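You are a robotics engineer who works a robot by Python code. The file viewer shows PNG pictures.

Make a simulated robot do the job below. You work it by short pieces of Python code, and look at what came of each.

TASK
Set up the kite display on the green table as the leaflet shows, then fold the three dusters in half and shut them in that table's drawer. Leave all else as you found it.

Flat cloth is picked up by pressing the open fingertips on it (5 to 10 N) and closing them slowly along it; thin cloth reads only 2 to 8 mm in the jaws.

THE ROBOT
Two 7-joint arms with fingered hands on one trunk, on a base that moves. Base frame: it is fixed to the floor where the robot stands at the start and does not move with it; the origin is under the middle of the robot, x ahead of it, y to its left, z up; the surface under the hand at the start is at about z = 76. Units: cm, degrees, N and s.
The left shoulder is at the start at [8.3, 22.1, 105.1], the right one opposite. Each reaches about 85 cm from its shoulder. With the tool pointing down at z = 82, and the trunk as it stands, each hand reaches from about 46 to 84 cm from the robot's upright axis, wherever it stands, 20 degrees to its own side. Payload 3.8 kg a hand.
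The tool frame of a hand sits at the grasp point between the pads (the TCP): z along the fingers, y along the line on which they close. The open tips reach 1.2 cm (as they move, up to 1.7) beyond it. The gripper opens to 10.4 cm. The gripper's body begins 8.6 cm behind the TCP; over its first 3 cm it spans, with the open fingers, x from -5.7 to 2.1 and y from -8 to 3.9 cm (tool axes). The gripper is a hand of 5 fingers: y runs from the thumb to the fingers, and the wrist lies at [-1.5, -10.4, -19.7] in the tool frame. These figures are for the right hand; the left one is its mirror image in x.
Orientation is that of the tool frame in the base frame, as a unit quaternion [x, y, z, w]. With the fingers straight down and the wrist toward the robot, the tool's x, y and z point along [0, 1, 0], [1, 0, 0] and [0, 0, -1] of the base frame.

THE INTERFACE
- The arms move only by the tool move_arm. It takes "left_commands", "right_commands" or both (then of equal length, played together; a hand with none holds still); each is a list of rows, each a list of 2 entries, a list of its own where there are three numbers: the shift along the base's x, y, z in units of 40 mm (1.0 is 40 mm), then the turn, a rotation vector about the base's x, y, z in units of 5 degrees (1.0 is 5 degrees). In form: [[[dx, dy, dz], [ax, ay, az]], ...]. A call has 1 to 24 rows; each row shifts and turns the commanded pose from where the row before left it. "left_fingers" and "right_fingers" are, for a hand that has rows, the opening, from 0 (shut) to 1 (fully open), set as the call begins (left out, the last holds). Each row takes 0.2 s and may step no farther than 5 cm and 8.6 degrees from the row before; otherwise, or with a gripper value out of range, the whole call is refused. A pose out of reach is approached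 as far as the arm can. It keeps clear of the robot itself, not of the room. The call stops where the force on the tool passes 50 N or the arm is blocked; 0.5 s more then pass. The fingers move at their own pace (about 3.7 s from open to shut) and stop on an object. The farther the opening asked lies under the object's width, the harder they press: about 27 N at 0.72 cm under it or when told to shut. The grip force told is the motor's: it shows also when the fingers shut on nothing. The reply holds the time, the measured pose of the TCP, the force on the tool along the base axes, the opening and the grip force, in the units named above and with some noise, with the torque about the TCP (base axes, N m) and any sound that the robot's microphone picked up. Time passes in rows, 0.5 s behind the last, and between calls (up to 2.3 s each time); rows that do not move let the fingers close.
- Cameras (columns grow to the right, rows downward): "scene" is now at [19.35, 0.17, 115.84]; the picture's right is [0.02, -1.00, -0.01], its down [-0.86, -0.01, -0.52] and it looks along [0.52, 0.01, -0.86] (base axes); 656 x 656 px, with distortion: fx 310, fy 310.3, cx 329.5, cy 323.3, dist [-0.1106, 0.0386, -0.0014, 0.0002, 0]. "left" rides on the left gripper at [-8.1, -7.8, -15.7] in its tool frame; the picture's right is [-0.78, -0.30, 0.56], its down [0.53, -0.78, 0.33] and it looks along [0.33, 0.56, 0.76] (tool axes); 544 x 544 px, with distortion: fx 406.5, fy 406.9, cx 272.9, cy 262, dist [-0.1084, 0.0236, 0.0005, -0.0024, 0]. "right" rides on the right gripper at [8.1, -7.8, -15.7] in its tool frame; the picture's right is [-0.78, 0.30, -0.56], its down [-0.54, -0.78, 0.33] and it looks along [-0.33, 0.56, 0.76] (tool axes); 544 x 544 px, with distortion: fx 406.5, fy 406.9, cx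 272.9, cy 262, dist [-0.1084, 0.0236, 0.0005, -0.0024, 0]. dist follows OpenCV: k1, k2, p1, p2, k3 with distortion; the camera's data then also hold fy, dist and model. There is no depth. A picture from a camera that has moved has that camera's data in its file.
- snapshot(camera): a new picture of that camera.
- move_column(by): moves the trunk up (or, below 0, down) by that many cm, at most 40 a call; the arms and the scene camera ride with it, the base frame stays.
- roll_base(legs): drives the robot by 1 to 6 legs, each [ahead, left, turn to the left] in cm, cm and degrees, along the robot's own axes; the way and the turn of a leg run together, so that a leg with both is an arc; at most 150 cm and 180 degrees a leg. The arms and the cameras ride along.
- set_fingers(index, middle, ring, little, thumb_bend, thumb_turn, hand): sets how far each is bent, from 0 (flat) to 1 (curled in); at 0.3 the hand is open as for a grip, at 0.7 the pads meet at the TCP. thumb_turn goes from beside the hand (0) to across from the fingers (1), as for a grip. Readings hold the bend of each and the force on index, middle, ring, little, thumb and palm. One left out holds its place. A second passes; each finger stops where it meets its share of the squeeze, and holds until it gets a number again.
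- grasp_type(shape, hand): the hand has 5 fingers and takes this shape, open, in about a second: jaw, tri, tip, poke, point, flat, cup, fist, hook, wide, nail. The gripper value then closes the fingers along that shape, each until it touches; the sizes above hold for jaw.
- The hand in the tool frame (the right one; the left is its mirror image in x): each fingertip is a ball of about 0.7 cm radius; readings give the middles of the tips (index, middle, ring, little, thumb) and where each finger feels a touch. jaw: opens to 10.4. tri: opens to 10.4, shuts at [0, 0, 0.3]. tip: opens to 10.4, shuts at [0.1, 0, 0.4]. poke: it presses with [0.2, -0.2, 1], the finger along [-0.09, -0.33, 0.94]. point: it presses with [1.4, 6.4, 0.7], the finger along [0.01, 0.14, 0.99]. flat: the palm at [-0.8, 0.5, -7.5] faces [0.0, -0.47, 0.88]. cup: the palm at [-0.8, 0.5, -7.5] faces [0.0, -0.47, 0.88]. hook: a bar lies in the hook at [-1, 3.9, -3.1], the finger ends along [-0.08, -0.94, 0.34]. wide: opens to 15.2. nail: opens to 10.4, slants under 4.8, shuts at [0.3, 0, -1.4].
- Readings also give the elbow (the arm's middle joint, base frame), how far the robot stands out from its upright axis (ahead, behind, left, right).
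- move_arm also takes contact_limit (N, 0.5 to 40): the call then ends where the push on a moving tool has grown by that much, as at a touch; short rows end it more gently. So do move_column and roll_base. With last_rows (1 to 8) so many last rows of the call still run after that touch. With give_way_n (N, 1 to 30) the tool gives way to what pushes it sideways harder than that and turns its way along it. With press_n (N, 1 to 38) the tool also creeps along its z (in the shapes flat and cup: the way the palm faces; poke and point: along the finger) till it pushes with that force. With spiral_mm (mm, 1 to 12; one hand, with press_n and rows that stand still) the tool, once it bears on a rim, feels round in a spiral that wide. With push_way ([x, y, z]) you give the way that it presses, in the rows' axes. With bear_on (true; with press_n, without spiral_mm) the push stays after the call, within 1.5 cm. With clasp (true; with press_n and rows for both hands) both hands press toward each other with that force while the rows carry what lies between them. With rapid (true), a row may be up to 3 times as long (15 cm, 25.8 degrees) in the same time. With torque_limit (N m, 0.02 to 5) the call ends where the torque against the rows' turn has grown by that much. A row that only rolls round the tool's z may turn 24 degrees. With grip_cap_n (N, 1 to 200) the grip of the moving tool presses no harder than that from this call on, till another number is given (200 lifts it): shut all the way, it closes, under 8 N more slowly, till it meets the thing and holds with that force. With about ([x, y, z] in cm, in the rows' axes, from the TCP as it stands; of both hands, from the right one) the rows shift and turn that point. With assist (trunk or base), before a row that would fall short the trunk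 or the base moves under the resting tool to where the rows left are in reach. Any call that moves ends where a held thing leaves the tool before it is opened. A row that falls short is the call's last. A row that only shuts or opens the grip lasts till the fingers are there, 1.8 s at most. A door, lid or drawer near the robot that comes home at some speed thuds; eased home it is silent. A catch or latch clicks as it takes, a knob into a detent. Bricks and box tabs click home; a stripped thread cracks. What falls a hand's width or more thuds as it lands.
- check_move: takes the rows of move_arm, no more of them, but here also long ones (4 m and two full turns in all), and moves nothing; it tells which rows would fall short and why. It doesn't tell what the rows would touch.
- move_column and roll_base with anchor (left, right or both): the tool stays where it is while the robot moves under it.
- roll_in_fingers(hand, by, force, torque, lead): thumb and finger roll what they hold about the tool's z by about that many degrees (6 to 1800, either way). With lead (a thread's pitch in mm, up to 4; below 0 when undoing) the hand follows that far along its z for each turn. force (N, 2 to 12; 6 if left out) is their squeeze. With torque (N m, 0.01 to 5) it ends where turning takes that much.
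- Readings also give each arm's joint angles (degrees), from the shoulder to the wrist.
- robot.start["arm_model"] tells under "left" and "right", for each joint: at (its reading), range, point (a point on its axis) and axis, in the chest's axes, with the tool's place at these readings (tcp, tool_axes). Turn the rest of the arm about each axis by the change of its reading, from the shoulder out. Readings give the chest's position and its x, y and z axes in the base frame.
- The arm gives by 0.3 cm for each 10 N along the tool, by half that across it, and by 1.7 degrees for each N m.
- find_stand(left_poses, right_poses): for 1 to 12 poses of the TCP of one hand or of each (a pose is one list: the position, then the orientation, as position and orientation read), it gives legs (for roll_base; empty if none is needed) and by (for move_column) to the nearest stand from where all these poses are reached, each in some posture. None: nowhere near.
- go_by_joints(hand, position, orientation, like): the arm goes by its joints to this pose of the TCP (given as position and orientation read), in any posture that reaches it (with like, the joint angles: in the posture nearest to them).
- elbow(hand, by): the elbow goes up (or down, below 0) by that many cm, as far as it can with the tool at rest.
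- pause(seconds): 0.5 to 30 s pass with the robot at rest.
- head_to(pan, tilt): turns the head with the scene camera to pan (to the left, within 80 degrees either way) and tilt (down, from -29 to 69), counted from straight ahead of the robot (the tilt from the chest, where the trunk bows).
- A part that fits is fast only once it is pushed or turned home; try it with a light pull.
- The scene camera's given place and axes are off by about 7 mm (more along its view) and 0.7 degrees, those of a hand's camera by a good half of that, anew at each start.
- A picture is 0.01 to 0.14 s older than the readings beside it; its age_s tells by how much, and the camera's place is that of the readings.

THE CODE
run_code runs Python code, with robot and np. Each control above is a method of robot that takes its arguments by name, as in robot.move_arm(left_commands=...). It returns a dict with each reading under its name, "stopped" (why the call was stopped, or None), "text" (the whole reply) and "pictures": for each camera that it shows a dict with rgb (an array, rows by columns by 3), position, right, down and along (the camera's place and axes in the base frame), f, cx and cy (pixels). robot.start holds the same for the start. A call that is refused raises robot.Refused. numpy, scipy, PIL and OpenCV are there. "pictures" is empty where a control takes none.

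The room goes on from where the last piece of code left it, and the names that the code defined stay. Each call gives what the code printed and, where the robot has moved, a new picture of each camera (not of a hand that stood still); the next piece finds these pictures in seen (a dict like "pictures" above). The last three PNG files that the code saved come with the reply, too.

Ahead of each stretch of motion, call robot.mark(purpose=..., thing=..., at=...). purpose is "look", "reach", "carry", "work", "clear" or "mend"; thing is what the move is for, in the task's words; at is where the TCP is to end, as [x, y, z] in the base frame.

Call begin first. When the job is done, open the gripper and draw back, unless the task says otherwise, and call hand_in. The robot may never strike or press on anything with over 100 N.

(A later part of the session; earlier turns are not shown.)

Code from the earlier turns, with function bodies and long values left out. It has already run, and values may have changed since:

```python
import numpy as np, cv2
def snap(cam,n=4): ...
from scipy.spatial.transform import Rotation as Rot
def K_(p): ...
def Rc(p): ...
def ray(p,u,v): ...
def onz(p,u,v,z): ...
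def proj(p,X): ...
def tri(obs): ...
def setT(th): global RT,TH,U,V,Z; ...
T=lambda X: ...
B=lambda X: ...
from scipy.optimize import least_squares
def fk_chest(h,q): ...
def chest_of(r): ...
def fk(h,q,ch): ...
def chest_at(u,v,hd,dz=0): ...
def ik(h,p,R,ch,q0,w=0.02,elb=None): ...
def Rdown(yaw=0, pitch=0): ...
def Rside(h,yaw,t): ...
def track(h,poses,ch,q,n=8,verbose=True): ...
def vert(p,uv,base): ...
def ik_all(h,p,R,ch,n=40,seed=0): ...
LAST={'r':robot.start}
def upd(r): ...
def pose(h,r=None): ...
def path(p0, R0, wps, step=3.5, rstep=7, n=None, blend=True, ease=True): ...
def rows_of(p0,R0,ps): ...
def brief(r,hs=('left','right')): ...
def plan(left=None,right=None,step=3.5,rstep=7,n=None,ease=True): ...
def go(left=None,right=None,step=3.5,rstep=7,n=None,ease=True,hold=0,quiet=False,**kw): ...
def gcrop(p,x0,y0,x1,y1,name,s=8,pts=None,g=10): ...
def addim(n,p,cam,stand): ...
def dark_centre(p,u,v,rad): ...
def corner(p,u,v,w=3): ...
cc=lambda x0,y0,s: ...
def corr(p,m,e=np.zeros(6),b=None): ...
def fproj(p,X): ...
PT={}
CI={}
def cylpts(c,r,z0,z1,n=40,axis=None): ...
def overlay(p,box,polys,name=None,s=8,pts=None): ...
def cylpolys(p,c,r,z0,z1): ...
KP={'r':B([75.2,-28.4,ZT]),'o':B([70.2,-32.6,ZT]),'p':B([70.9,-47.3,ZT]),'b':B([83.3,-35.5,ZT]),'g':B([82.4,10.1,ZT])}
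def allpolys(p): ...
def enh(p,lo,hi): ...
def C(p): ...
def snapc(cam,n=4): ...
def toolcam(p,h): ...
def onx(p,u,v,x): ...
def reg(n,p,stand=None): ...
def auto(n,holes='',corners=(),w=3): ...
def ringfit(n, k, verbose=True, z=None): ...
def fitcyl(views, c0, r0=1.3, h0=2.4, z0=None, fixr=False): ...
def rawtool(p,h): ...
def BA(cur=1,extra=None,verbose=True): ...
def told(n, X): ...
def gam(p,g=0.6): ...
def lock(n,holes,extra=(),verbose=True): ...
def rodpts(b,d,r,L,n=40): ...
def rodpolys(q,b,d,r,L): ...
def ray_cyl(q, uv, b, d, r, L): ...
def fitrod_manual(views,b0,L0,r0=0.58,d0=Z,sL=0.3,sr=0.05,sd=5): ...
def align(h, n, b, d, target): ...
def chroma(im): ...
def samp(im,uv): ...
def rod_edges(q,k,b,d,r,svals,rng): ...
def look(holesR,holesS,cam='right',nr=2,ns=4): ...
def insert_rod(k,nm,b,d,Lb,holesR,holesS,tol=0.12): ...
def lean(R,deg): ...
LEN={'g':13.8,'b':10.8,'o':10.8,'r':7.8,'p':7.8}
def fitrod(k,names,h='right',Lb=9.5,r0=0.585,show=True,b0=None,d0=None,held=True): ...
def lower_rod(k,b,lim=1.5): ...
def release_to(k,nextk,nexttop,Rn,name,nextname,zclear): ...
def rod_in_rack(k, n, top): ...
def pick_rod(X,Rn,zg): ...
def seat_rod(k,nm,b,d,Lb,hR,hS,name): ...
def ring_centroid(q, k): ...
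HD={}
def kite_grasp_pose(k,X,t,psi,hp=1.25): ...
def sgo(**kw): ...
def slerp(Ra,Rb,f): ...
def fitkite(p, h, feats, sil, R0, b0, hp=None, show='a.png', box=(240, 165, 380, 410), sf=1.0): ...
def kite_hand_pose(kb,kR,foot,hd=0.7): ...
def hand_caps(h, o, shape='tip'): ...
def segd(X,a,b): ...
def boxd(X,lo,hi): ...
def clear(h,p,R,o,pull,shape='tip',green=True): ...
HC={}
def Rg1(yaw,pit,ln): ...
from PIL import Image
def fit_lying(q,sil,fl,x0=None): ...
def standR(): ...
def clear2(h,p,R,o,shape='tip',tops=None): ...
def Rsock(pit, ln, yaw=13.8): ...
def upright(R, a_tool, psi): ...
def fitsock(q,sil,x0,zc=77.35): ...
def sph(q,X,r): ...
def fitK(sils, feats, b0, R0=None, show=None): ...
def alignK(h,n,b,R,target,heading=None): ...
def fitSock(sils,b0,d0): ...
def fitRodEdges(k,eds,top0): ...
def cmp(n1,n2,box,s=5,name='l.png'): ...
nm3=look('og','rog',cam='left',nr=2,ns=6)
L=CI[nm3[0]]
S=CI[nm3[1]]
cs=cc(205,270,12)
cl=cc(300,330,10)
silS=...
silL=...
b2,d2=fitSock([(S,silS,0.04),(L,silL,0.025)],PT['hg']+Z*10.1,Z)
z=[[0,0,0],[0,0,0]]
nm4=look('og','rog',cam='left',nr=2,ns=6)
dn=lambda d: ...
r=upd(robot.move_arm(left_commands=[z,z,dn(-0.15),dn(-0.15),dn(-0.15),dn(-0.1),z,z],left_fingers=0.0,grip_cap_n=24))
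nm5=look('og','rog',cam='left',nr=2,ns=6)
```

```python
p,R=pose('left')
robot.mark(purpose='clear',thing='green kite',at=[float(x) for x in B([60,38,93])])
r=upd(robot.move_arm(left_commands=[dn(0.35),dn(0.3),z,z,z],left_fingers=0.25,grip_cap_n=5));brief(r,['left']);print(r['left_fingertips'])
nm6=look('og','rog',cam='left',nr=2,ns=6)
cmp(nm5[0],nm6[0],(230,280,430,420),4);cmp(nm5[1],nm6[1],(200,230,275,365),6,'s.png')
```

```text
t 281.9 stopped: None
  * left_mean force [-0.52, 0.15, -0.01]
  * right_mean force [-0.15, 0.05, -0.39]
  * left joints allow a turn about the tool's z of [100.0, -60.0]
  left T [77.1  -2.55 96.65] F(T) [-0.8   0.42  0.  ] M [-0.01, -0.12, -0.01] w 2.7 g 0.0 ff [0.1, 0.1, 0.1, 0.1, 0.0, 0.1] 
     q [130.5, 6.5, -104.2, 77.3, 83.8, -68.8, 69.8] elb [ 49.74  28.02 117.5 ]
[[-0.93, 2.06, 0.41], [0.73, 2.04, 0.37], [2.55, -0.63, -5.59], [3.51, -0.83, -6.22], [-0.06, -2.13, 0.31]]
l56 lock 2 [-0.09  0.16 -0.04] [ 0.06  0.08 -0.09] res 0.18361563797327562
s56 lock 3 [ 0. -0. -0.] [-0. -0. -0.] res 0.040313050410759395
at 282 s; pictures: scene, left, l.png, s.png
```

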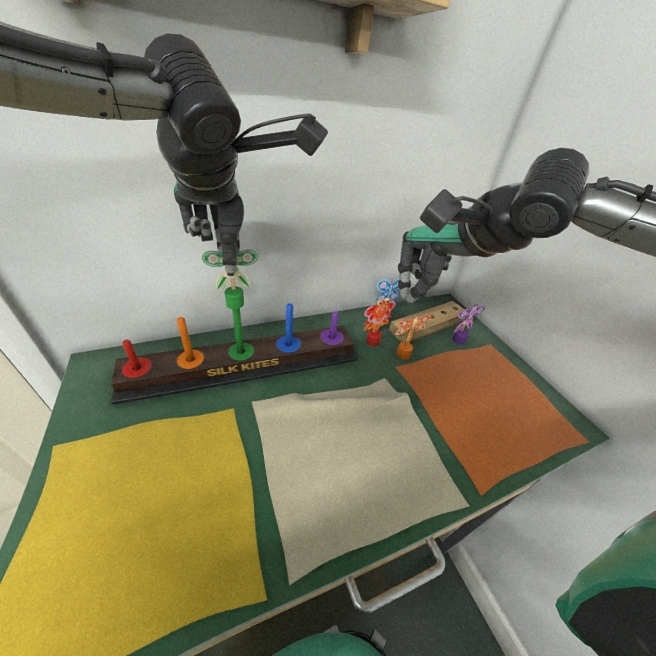

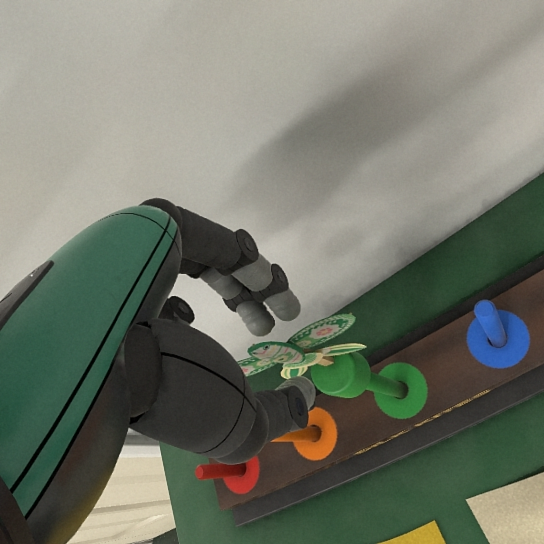

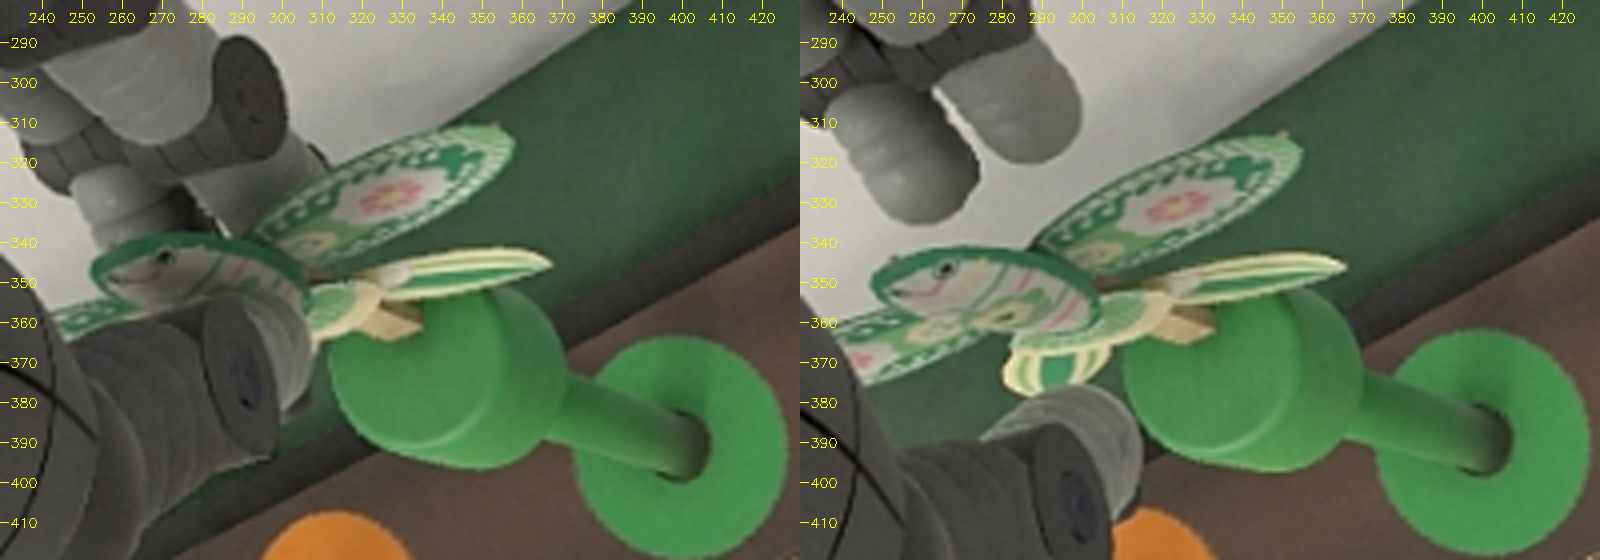

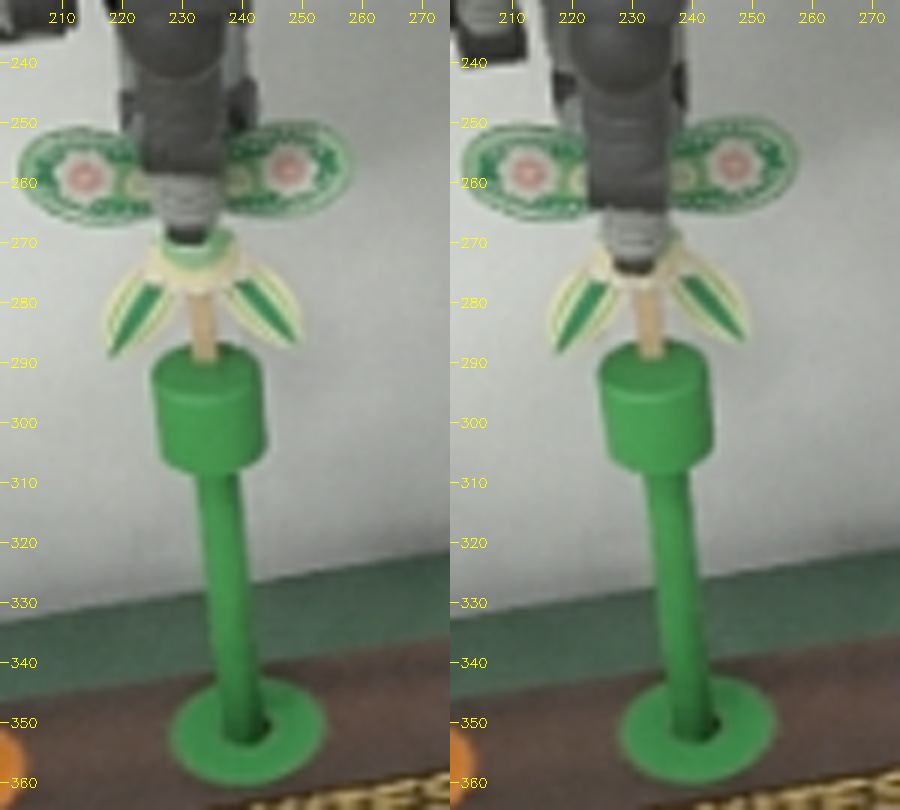

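```python
S=CI['s50'];Q=CI['r50']
gcrop(gam(S,0.8),355,270,495,365,'s.png',11,g=10)
gcrop(gam(Q,0.8),180,230,450,480,'r.png',5,g=10)
gcrop(gam(CI['lh3'],0.8),180,0,340,190,'l.png',6,g=10);
```

```text
at 282 s; pictures: s.png, r.png, l.png
```

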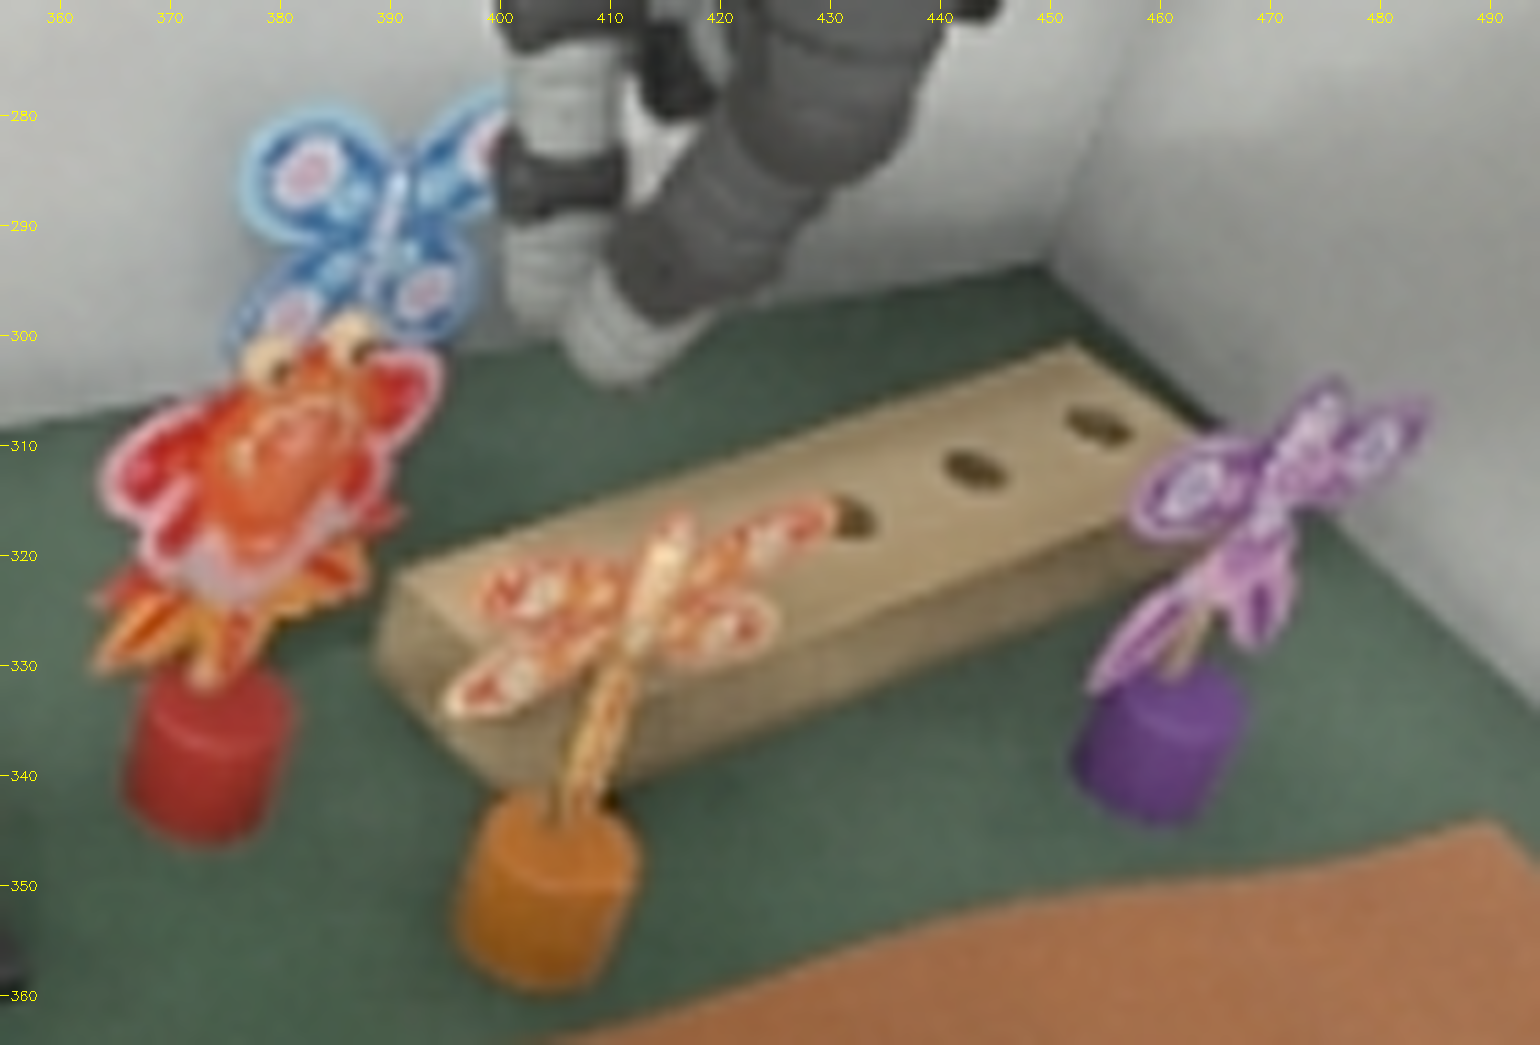

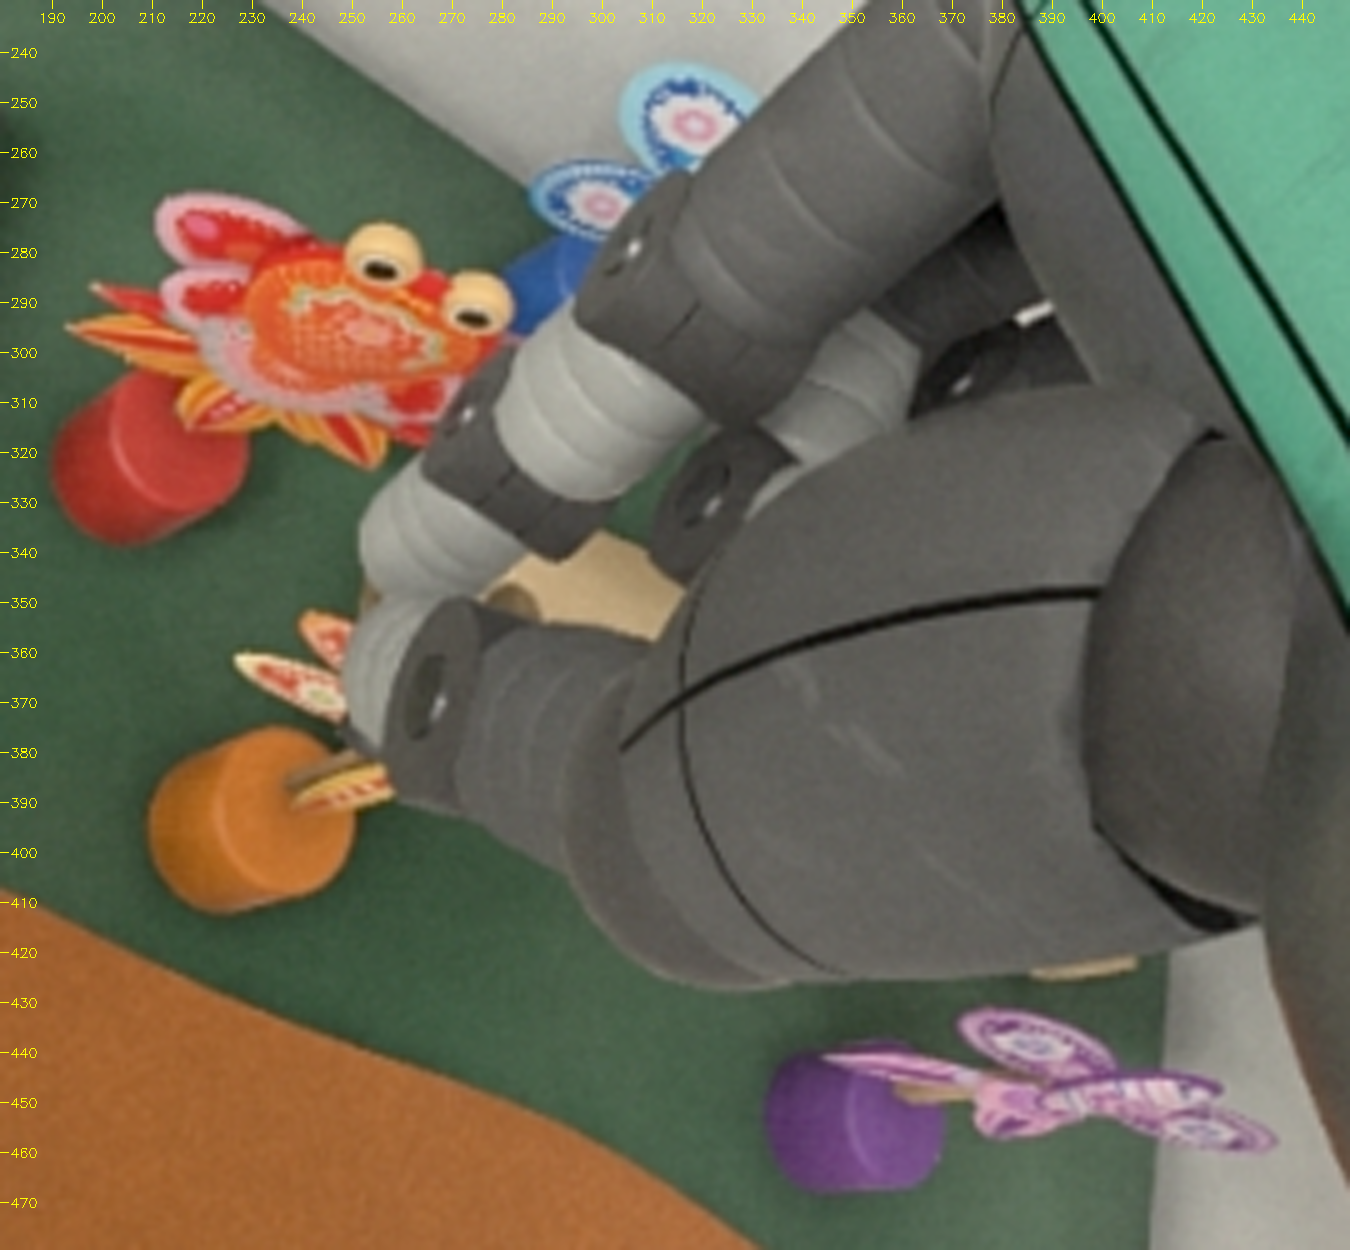

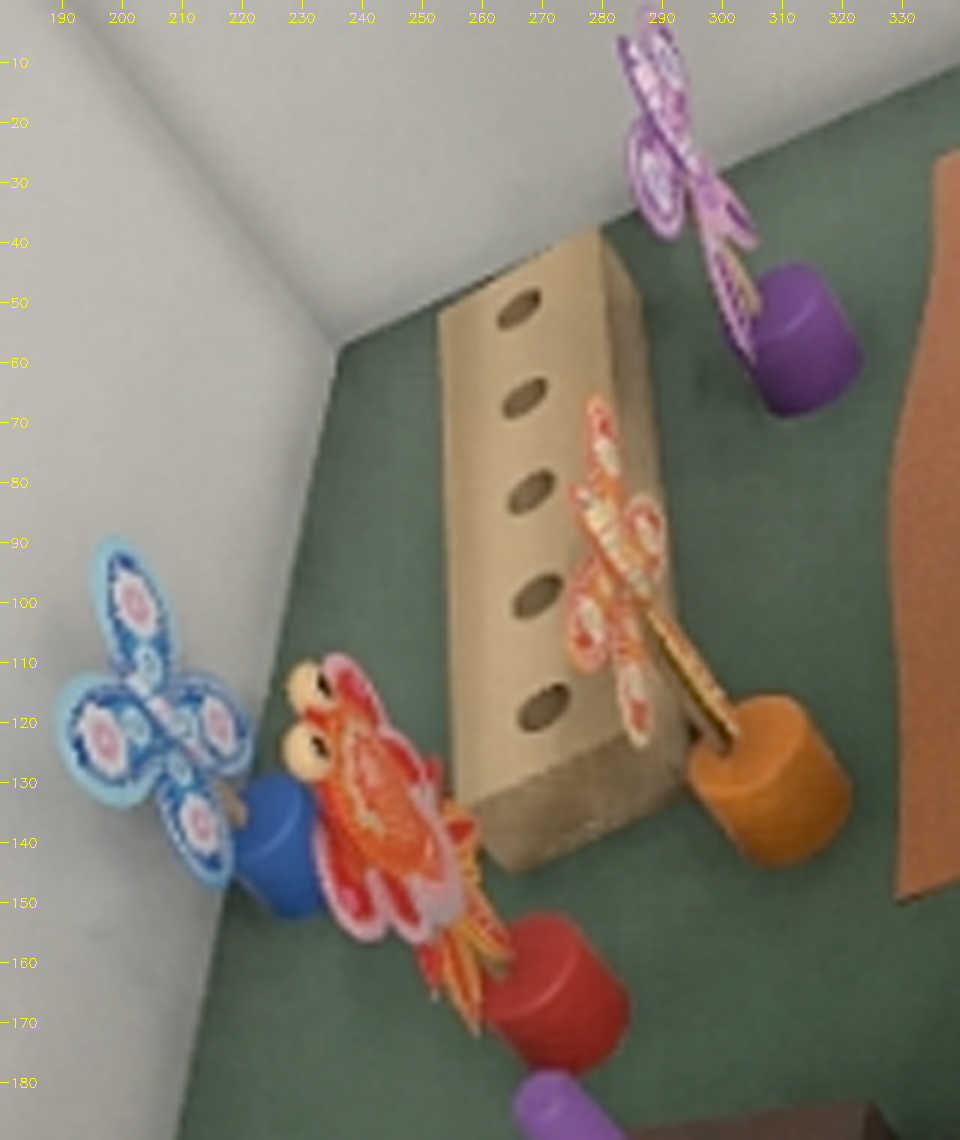

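```python
print({k:T(v) for k,v in KP.items()},HD)
def rect(q,k,b=None,R=None,s=35):
    b=KP[k] if b is None else b;R=RT@Rot.from_euler('z',HD[k],degrees=True).as_matrix() if R is None else R
    y,zz=np.meshgrid(np.arange(5,-5,-1/s),np.arange(11.5,-0.5,-1/s));X=b+y[...,None]*R[:,1]+zz[...,None]*R[:,2]
    uv=fproj(q,X.reshape(-1,3)).reshape(*y.shape,2).astype(np.float32);im=cv2.remap(gam(q,0.8)['rgb'],uv[...,0],uv[...,1],cv2.INTER_CUBIC)
    for h in range(0,12): cv2.line(im,(0,int((11.5-h)*s)),(8,int((11.5-h)*s)),(255,255,0));cv2.putText(im,str(h),(10,int((11.5-h)*s)+4),0,0.45,(255,255,0))
    cv2.line(im,(5*s,0),(5*s,12*s),(0,255,255));return im
Image.fromarray(np.vstack([np.hstack([rect(CI[n],k) for k in 'orbp']) for n in ['sh2','lh3']])).save('s.png')
```

```text
{'r': array([ 76.  , -29.14,  75.95]), 'o': array([ 70.95, -33.48,  75.95]), 'p': array([ 71.52, -48.36,  75.95]), 'b': array([ 84.83, -36.52,  75.95]), 'g': array([83.48, 10.46, 75.95])} {'o': 2.0, 'p': 3.4, 'r': 9.0, 'r2': np.float64(7.996396995776053), 'b': 3.0}
at 282 s; pictures: s.png
```

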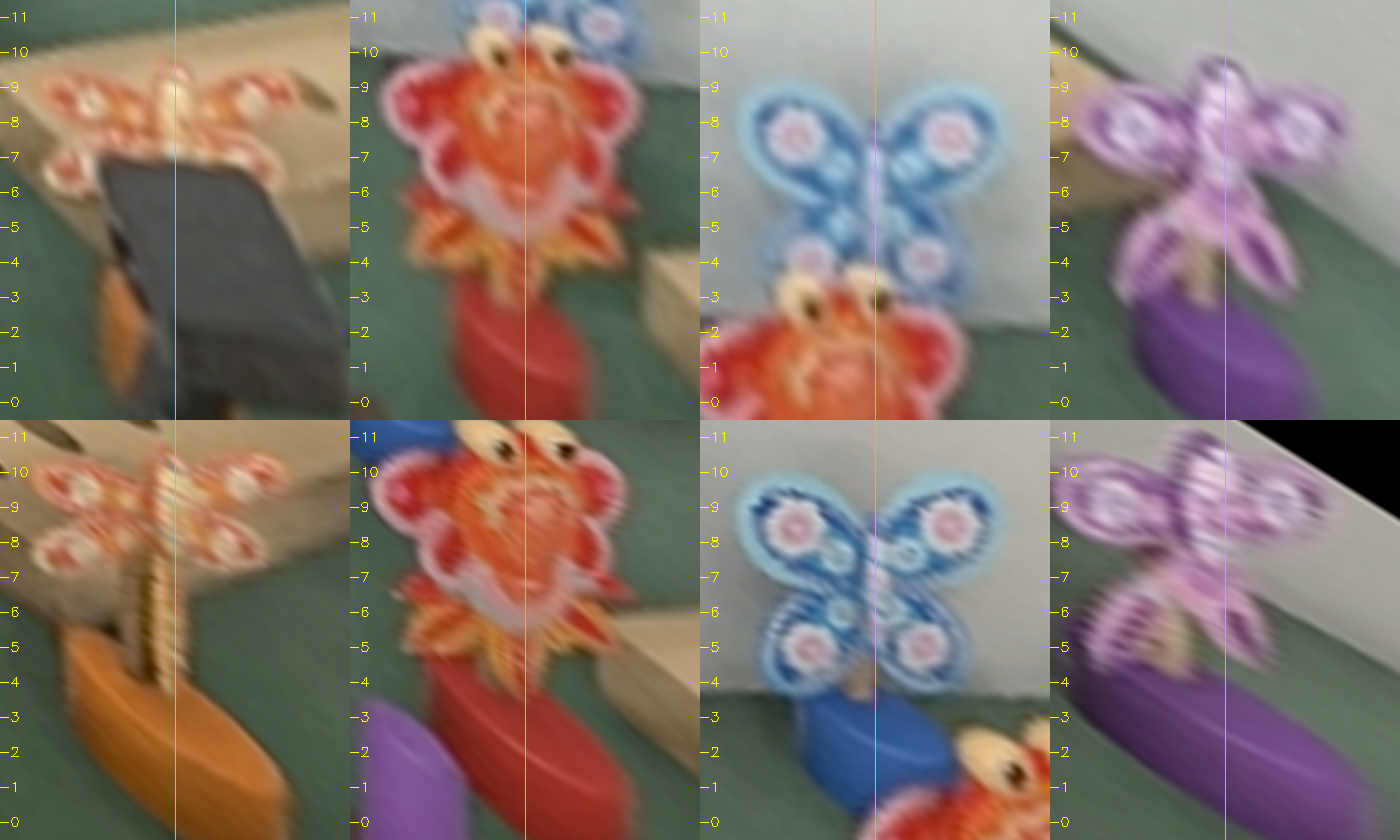

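```python
HP={'o':7.9,'r':8.1,'b':6.4,'p':7.7,'g':7.7};KTOP={'o':9.5,'r':10.6,'b':9.1,'p':9.9,'g':9.9}
def kitepts(k,b,hd=0):
    y,zz=np.meshgrid(np.arange(-3.8,3.81,0.4),np.arange(0,10.7,0.4));y=y.ravel();zz=zz.ravel()
    wt={'o':9.4,'r':9.8,'b':9.1,'p':9.2,'g':9.2}[k]
    ok=((zz>2.2)&(zz<=wt))|((abs(y)<1.5)&(zz<=KTOP[k]))
    R=RT@Rot.from_euler('z',hd,degrees=True).as_matrix()
    return b+y[ok,None]*R[:,1]+zz[ok,None]*Z
def kclear(h,p,R,o,K,shape='tri'):
    P,Rr=HC[(h,o,shape)] if (h,o,shape) in HC else HC.setdefault((h,o,shape),hand_caps(h,o,shape))
    X=p+P@R.T;return (np.linalg.norm(X[:,None]-K[None],axis=2)-Rr[:,None]).min()-0.3
SEAT={k:PT['h'+k]+Z*(LEN[k]-2.2-1.4) for k in 'rogbp'}
def Rk_(yaw,ln,pit=0): return Rdown(yaw,pit)@Rot.from_euler('y',-ln,degrees=True).as_matrix()
print(T(Rk_(0,20)[:,2]))
for k,nb in [('o','g'),('r','o')]:
    for ln in [0,10,15,20,25,30]:
        R=Rk_(-0.8,ln);p=SEAT[k]+Z*HP[k]-R[:,2]*0.38
        print(k,ln,[round(kclear('right',p+Z*dz,R,1.5,kitepts(nb,SEAT[nb])),1) for dz in (0,2,4)])
ch=chest_of(LAST['r']);qr=np.array(LAST['r']['right_joint angles'])
for k,ln in [('o',22),('r',22),('b',10),('p',10),('p',25)]:
    R=Rk_(HD[k],ln,18 if k=='b' else 0);R2=Rk_(-0.8,ln,18 if k=='b' else 0)
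    q=track('right',[(k+' pick',KP[k]+Z*(HP[k]+.4),R),('  place',SEAT[k]+Z*(HP[k]+2.5),R2)],ch,qr)
```

```text
[-0.   -0.34 -0.94]
o 0 [np.float64(0.2), np.float64(2.0), np.float64(3.1)]
o 10 [np.float64(1.2), np.float64(2.8), np.float64(3.1)]
o 15 [np.float64(1.8), np.float64(3.1), np.float64(3.1)]
o 20 [np.float64(2.3), np.float64(3.1), np.float64(3.2)]
o 25 [np.float64(2.8), np.float64(3.2), np.float64(3.2)]
o 30 [np.float64(3.2), np.float64(3.2), np.float64(3.2)]
r 0 [np.float64(0.0), np.float64(1.8), np.float64(3.1)]
r 10 [np.float64(1.1), np.float64(2.7), np.float64(3.1)]
r 15 [np.float64(1.6), np.float64(3.1), np.float64(3.1)]
r 20 [np.float64(2.2), np.float64(3.2), np.float64(3.2)]
r 25 [np.float64(2.7), np.float64(3.2), np.float64(3.2)]
r 30 [np.float64(3.2), np.float64(3.2), np.float64(3.2)]
o pick [ 45.  78. -30. 120.  43. -77.  32.] 0.0 elb [ 33. -46. 100.] wr [ 60. -28. 103.]
  place [  97.    4.  -63.   79.   30. -114.   46.] 0.0 elb [ 55. -16. 103.] wr [ 66.  12. 115.]
r pick [ 57.  64. -37. 111.  40. -79.  22.] 0.0 elb [ 38. -43.  96.] wr [ 65. -25. 103.]
  place [  94.  -13.  -60.   60.   18. -110.   45.] 0.0 elb [ 53.  -7. 102.] wr [ 66.  20. 113.]
b pick [ 50.  65. -32.  93.  41. -47.  24.] 0.0 elb [ 37. -43.  96.] wr [ 69. -35.  98.]
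  place [ 71.  40. -43. 120.  21. -99.  46.] 0.0 elb [ 47. -34.  94.] wr [ 60.  -9. 111.]
p pick [ 43.  97. -36.  96.  82. -45.   5.] 0.0 elb [ 28. -47. 108.] wr [ 61. -47. 104.]
  place [ 76.  50. -41. 109.  45. -99.  36.] 0.0 elb [ 45. -38.  97.] wr [ 66. -18. 113.]
p pick [ 38.  97. -32. 105.  58. -50.  19.] 0.0 elb [ 29. -47. 108.] wr [ 61. -42. 103.]
  place [  76.   42.  -44.  108.   29. -109.   28.] 0.0 elb [ 48. -35.  96.] wr [ 66. -13. 112.]
at 282 s; pictures: none, as the robot has not moved
```

```python
k='o';LN={'o':14,'r':14}
Rg=Rk_(HD[k],LN[k]);pg=KP[k]+Z*HP[k]-Rg[:,2]*0.38-Rg[:,1]*0.1
R2=Rk_(-0.8,LN[k]);p2=SEAT[k]+Z*(HP[k]+2.2)-R2[:,2]*0.38
route=[(pg+Z*4.5,Rg),(pg,Rg),(pg+Z*6,Rg),(B([67,-15,97]),R2),(B([68,5,98]),R2),(p2,R2)]
print(robot.check_move(**plan(right=route,n=24))['text'])
pl,Rl=pose('left')
WL=[(pl+Z*5,Rl),(B([70,6,103]),Rdown(0)),(B([61,28,100]),Rdown(0)),(B([60,38,93]),Rdown(0))]
robot.mark(purpose='reach',thing='orange kite',at=[float(x) for x in pg])
r=upd(robot.grasp_type(shape='tri',hand='right'))
r=sgo(left=WL,right=[(pg+Z*4.5,Rg)],right_fingers=0.25,grip_cap_n=5)
nm=look('p','rog',cam='right',nr=3,ns=5);Q=CI[nm[0]];S=CI[nm[1]];print(nm)
def kpolys(q,b,R,k):
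    return rodpolys(q,b,R[:,2],1.4,2.2)+[np.array([b+R@np.array([0,y,zz]) for y,zz in [(-3.6,2.3),(3.6,2.3),(3.6,HP[k]),(-3.6,HP[k])]])]
RK0=lambda k:RT@Rot.from_euler('z',HD[k],degrees=True).as_matrix()
overlay(gam(Q,0.8),(150,260,370,450),kpolys(Q,KP[k],RK0(k),k),'r.png',6,pts=[KP[k]+Z*HP[k]]);
```

```text
right hand would fall short: row 18, 19, 20, 21, 22, 23, 24 (row 18: the arm would meet the other arm; short by 1.4 cm and 0.0 degrees; the last pose is in reach with the trunk moved by -5.0 cm; with assist the robot looks for a place from which the rows are in reach)
right fingertips at the last pose, as now bent (base frame): [[69.5, 33.8, 96.3], [68.7, 33.8, 102.1], [68.9, 32.4, 103.3], [69.1, 31.4, 104.1], [68.6, 33.1, 96.6]]
t 287.0 stopped: None
  * left joints allow a turn about the tool's z of [200.0, -140.0]
  * right joints allow a turn about the tool's z of [60.0, -190.0]
  left T [59.89 38.04 92.97] F(T) [-0.41  0.05 -0.1 ] M [0.02, -0.05, 0.0] w 2.7 g 0.0 ff [0.1, 0.0, 0.0, 0.0, 0.0, 0.1] 
     q [137.1, 96.3, -106.5, 132.6, 77.5, -72.7, 35.3] elb [ 21.58  55.33 104.41]
  right T [ 70.87 -33.46  88.69] F(T) [-0.19  0.07 -0.1 ] M [-0.02, -0.02, -0.01] w 2.51 g 0.0 ff [0.1, 0.0, 0.0, 0.1, 0.0, 0.0] 
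     q [46.0, 81.5, -23.0, 118.1, 57.2, -75.8, 29.1] elb [ 32.18 -46.54 102.11]
r57 lock 1 [-0.06  0.04 -0.03] [0.   0.03 0.01] res 0.008098131716025136
s57 lock 3 [ 0.  0. -0.] [ 0.  0. -0.] res 0.04161205849104022
['r57', 's57']
at 287 s; pictures: scene, right, left, r.png
```

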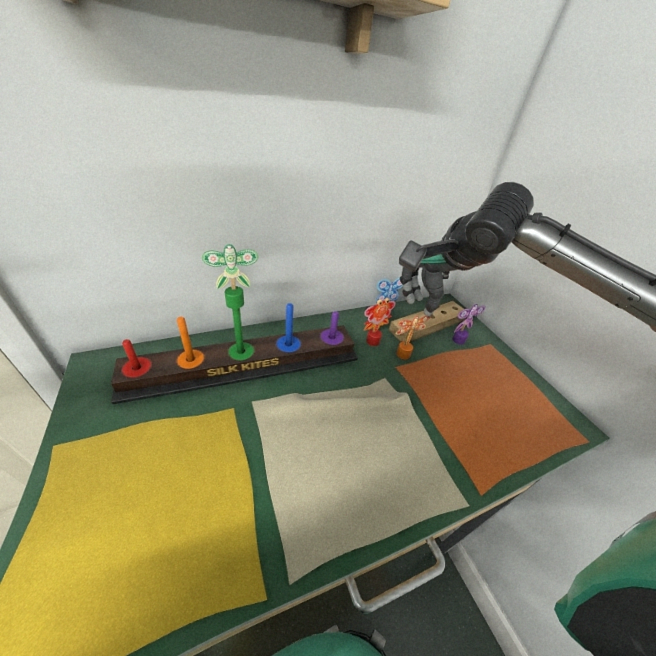

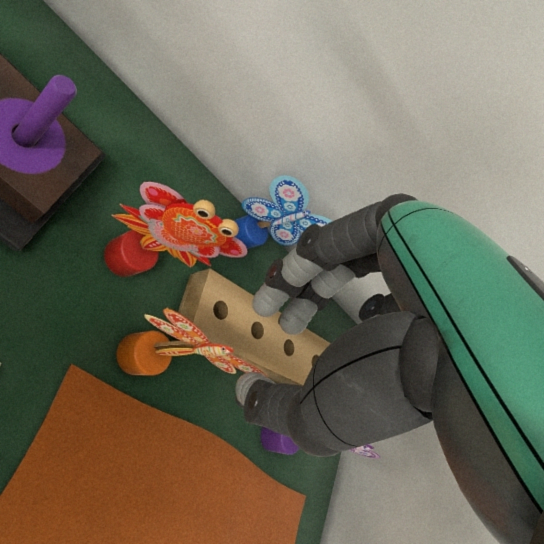

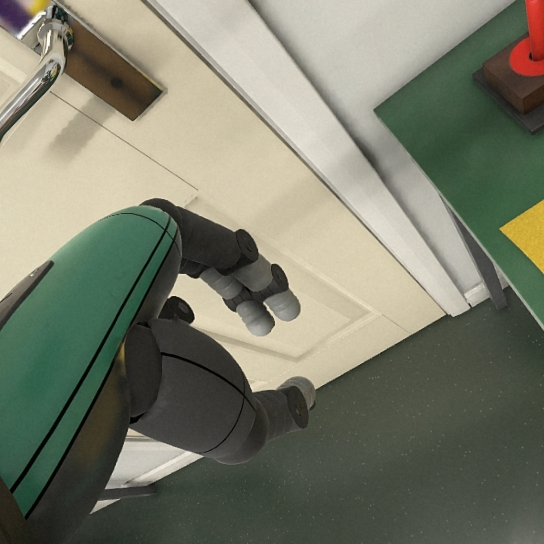

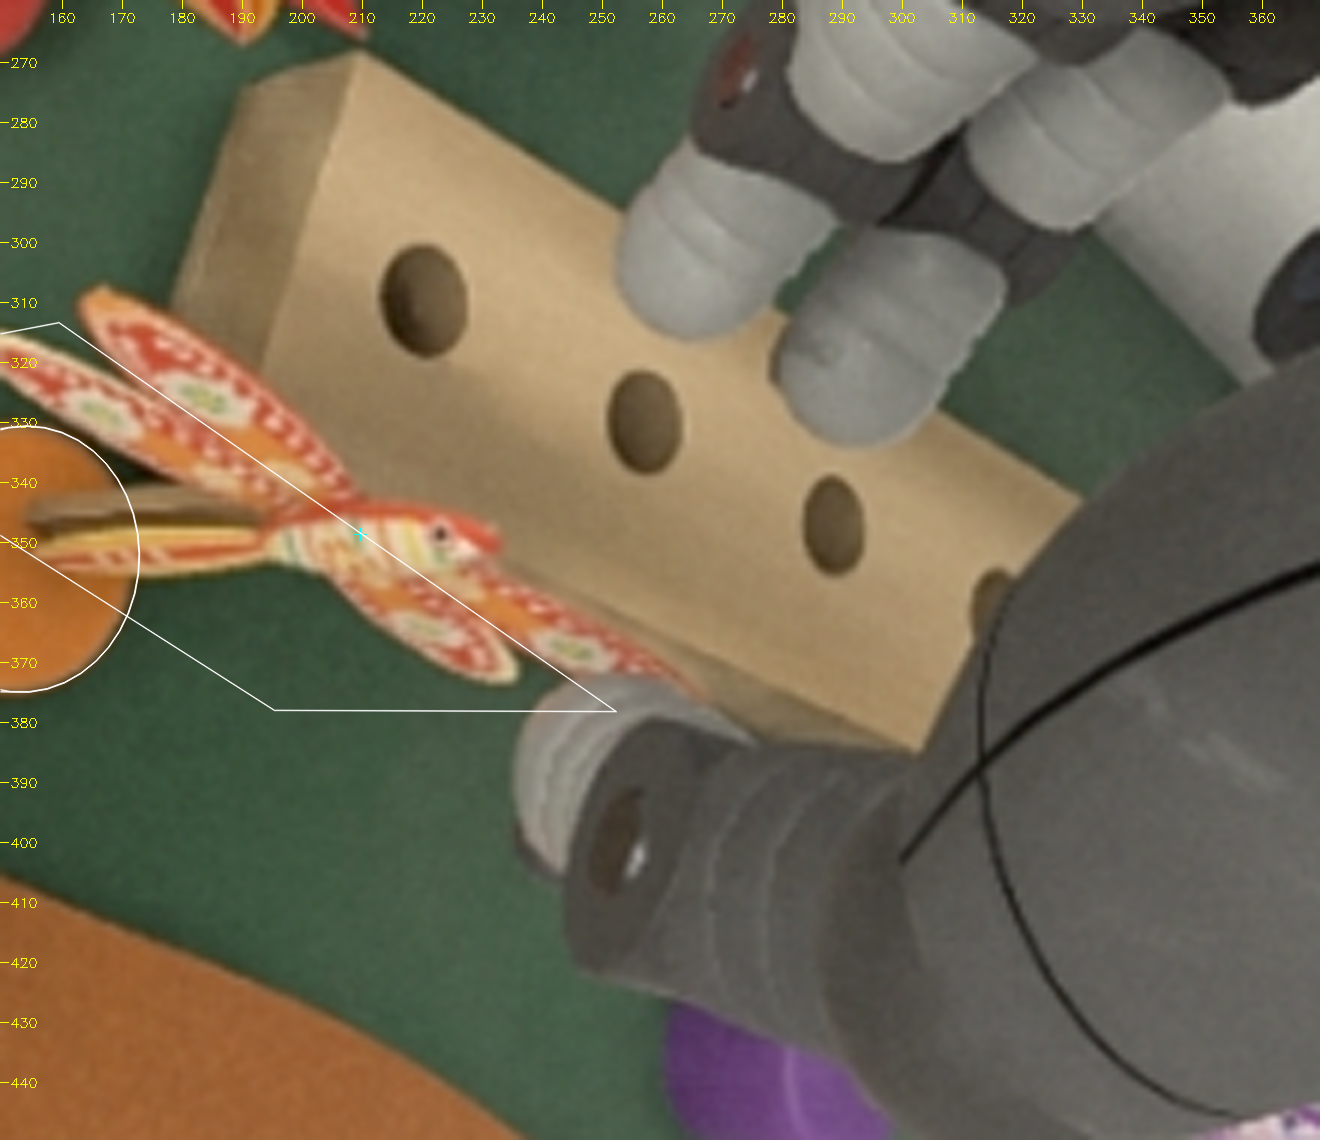

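```python
print(robot.check_move(**plan(right=route[1:],n=24))['text'])
gcrop(gam(S,0.8),385,305,440,365,'s.png',16,g=5)
Image.fromarray(np.hstack([rect(S,'o',s=50),rect(Q,'o',s=50)])).save('a.png')
```

```text
every row is in reach
right fingertips at the last pose, as now bent (base frame): [[70.7, 35.0, 96.1], [71.4, 33.3, 96.5], [68.9, 32.3, 102.8], [69.1, 31.3, 103.6], [67.2, 32.7, 96.4]]
at 287 s; pictures: scene, s.png, a.png
```

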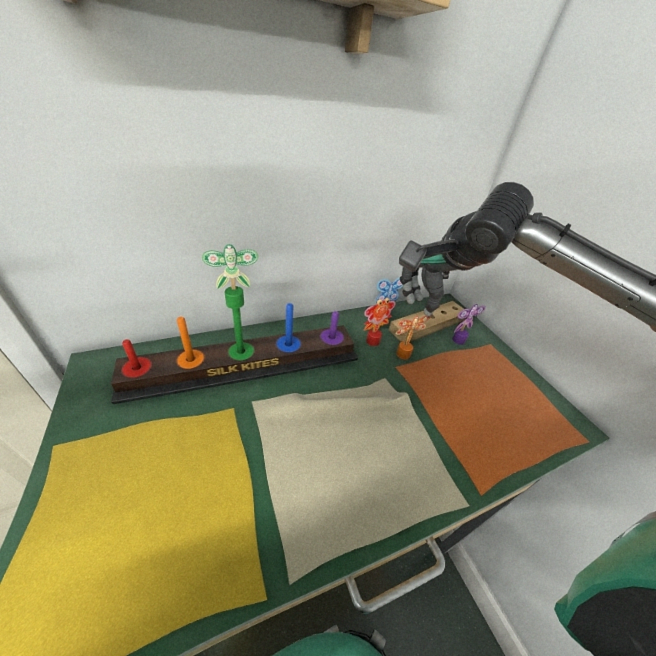

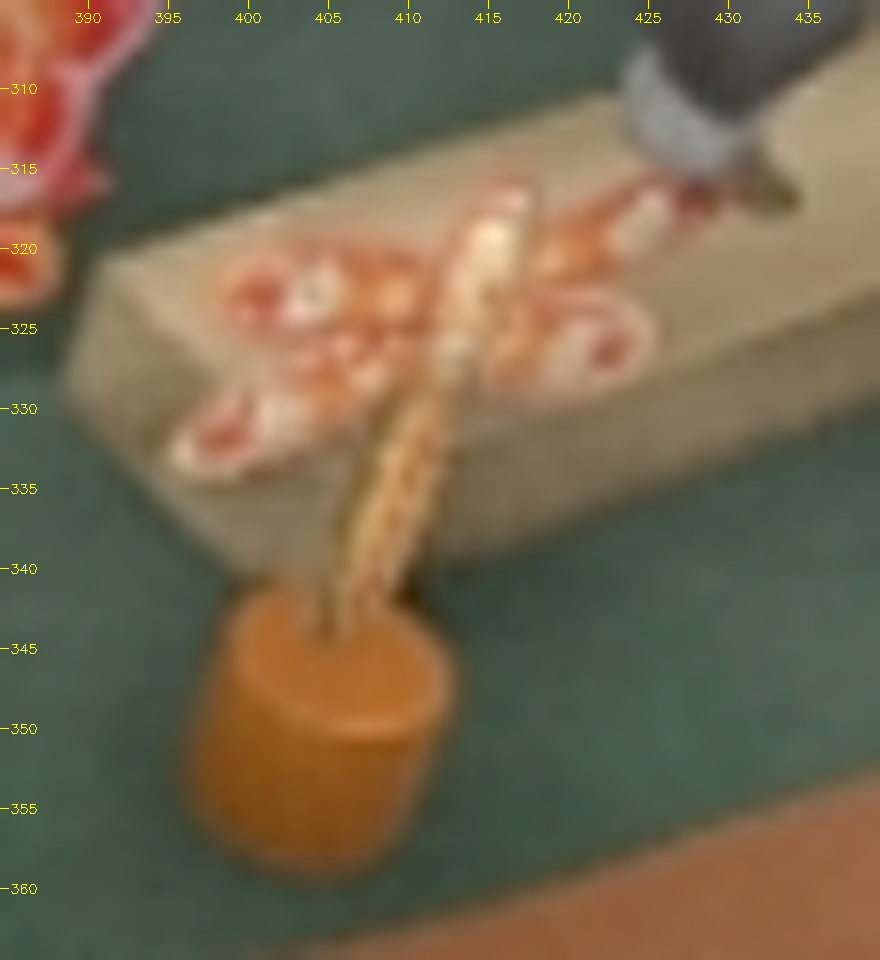

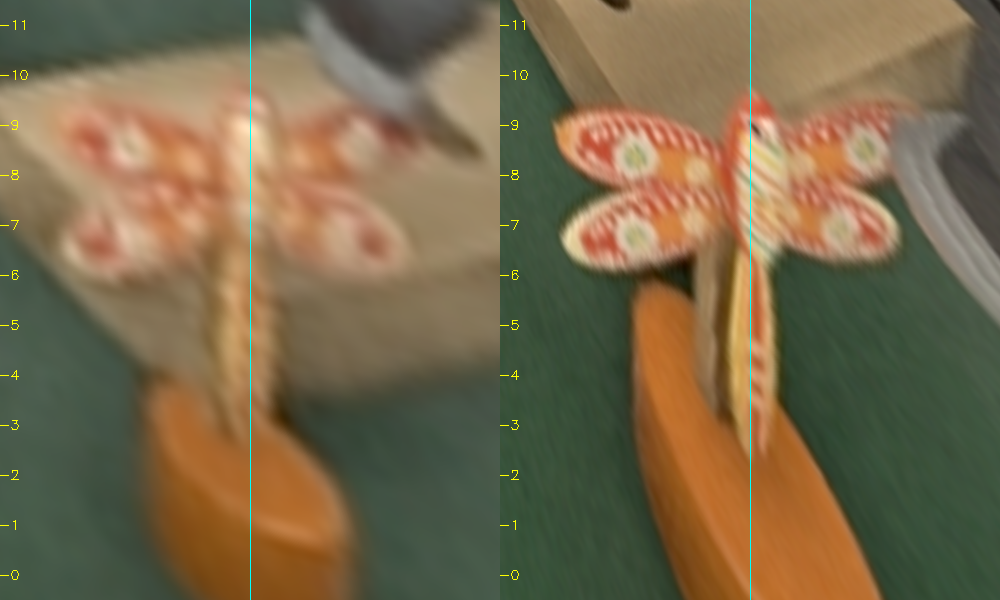

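```python
def pick_kite(k,n,Rg,h='right',off=0.12):
    pg=told(n,KP[k]+Z*HP[k])-Rg[:,2]*0.38-Rg[:,1]*off
    r=sgo(**{h:[(pg,Rg)],h+'_fingers':0.17},n=6,quiet=True)
    r=upd(robot.move_arm(**{h+'_commands':[z]*4,h+'_fingers':0.0},grip_cap_n=5));brief(r,[h]);print(r[h+'_fingertips']);return r
r=pick_kite('o',nm[0],Rg)
reg('ro1',snapc('right',3))
overlay(gam(CI['ro1'],0.8),(130,270,340,420),kpolys(CI['ro1'],KP[k],RK0(k),k),'r.png',6);
```

```text
t 290.6 stopped: None
  * left_mean force [-0.4, -0.06, 0.11]
  * right_mean force [-0.12, 0.1, 0.11]
  * right_touch [[0.77, 0.23, 0.46], [-0.9, 0.18, 0.38], None, None, [-0.01, -0.49, 0.25]]
  * right joints allow a turn about the tool's z of [60.0, -190.0]
  right T [ 70.86 -33.38  84.23] F(T) [-0.15  0.17 -0.1 ] M [-0.02, -0.02, -0.01] w 0.16 g 4.8 ff [3.1, 2.1, 0.1, 0.0, 5.2, 0.1] 
     q [40.6, 82.5, -25.5, 118.3, 52.9, -69.4, 32.7] elb [ 31.64 -46.52 101.89]
[[0.95, 0.78, 0.49], [-0.85, 0.84, 0.34], [-2.49, -0.62, -6.31], [-3.6, -0.74, -6.88], [0.01, -1.09, 0.35]]
at 291 s; pictures: scene, right, r.png
```

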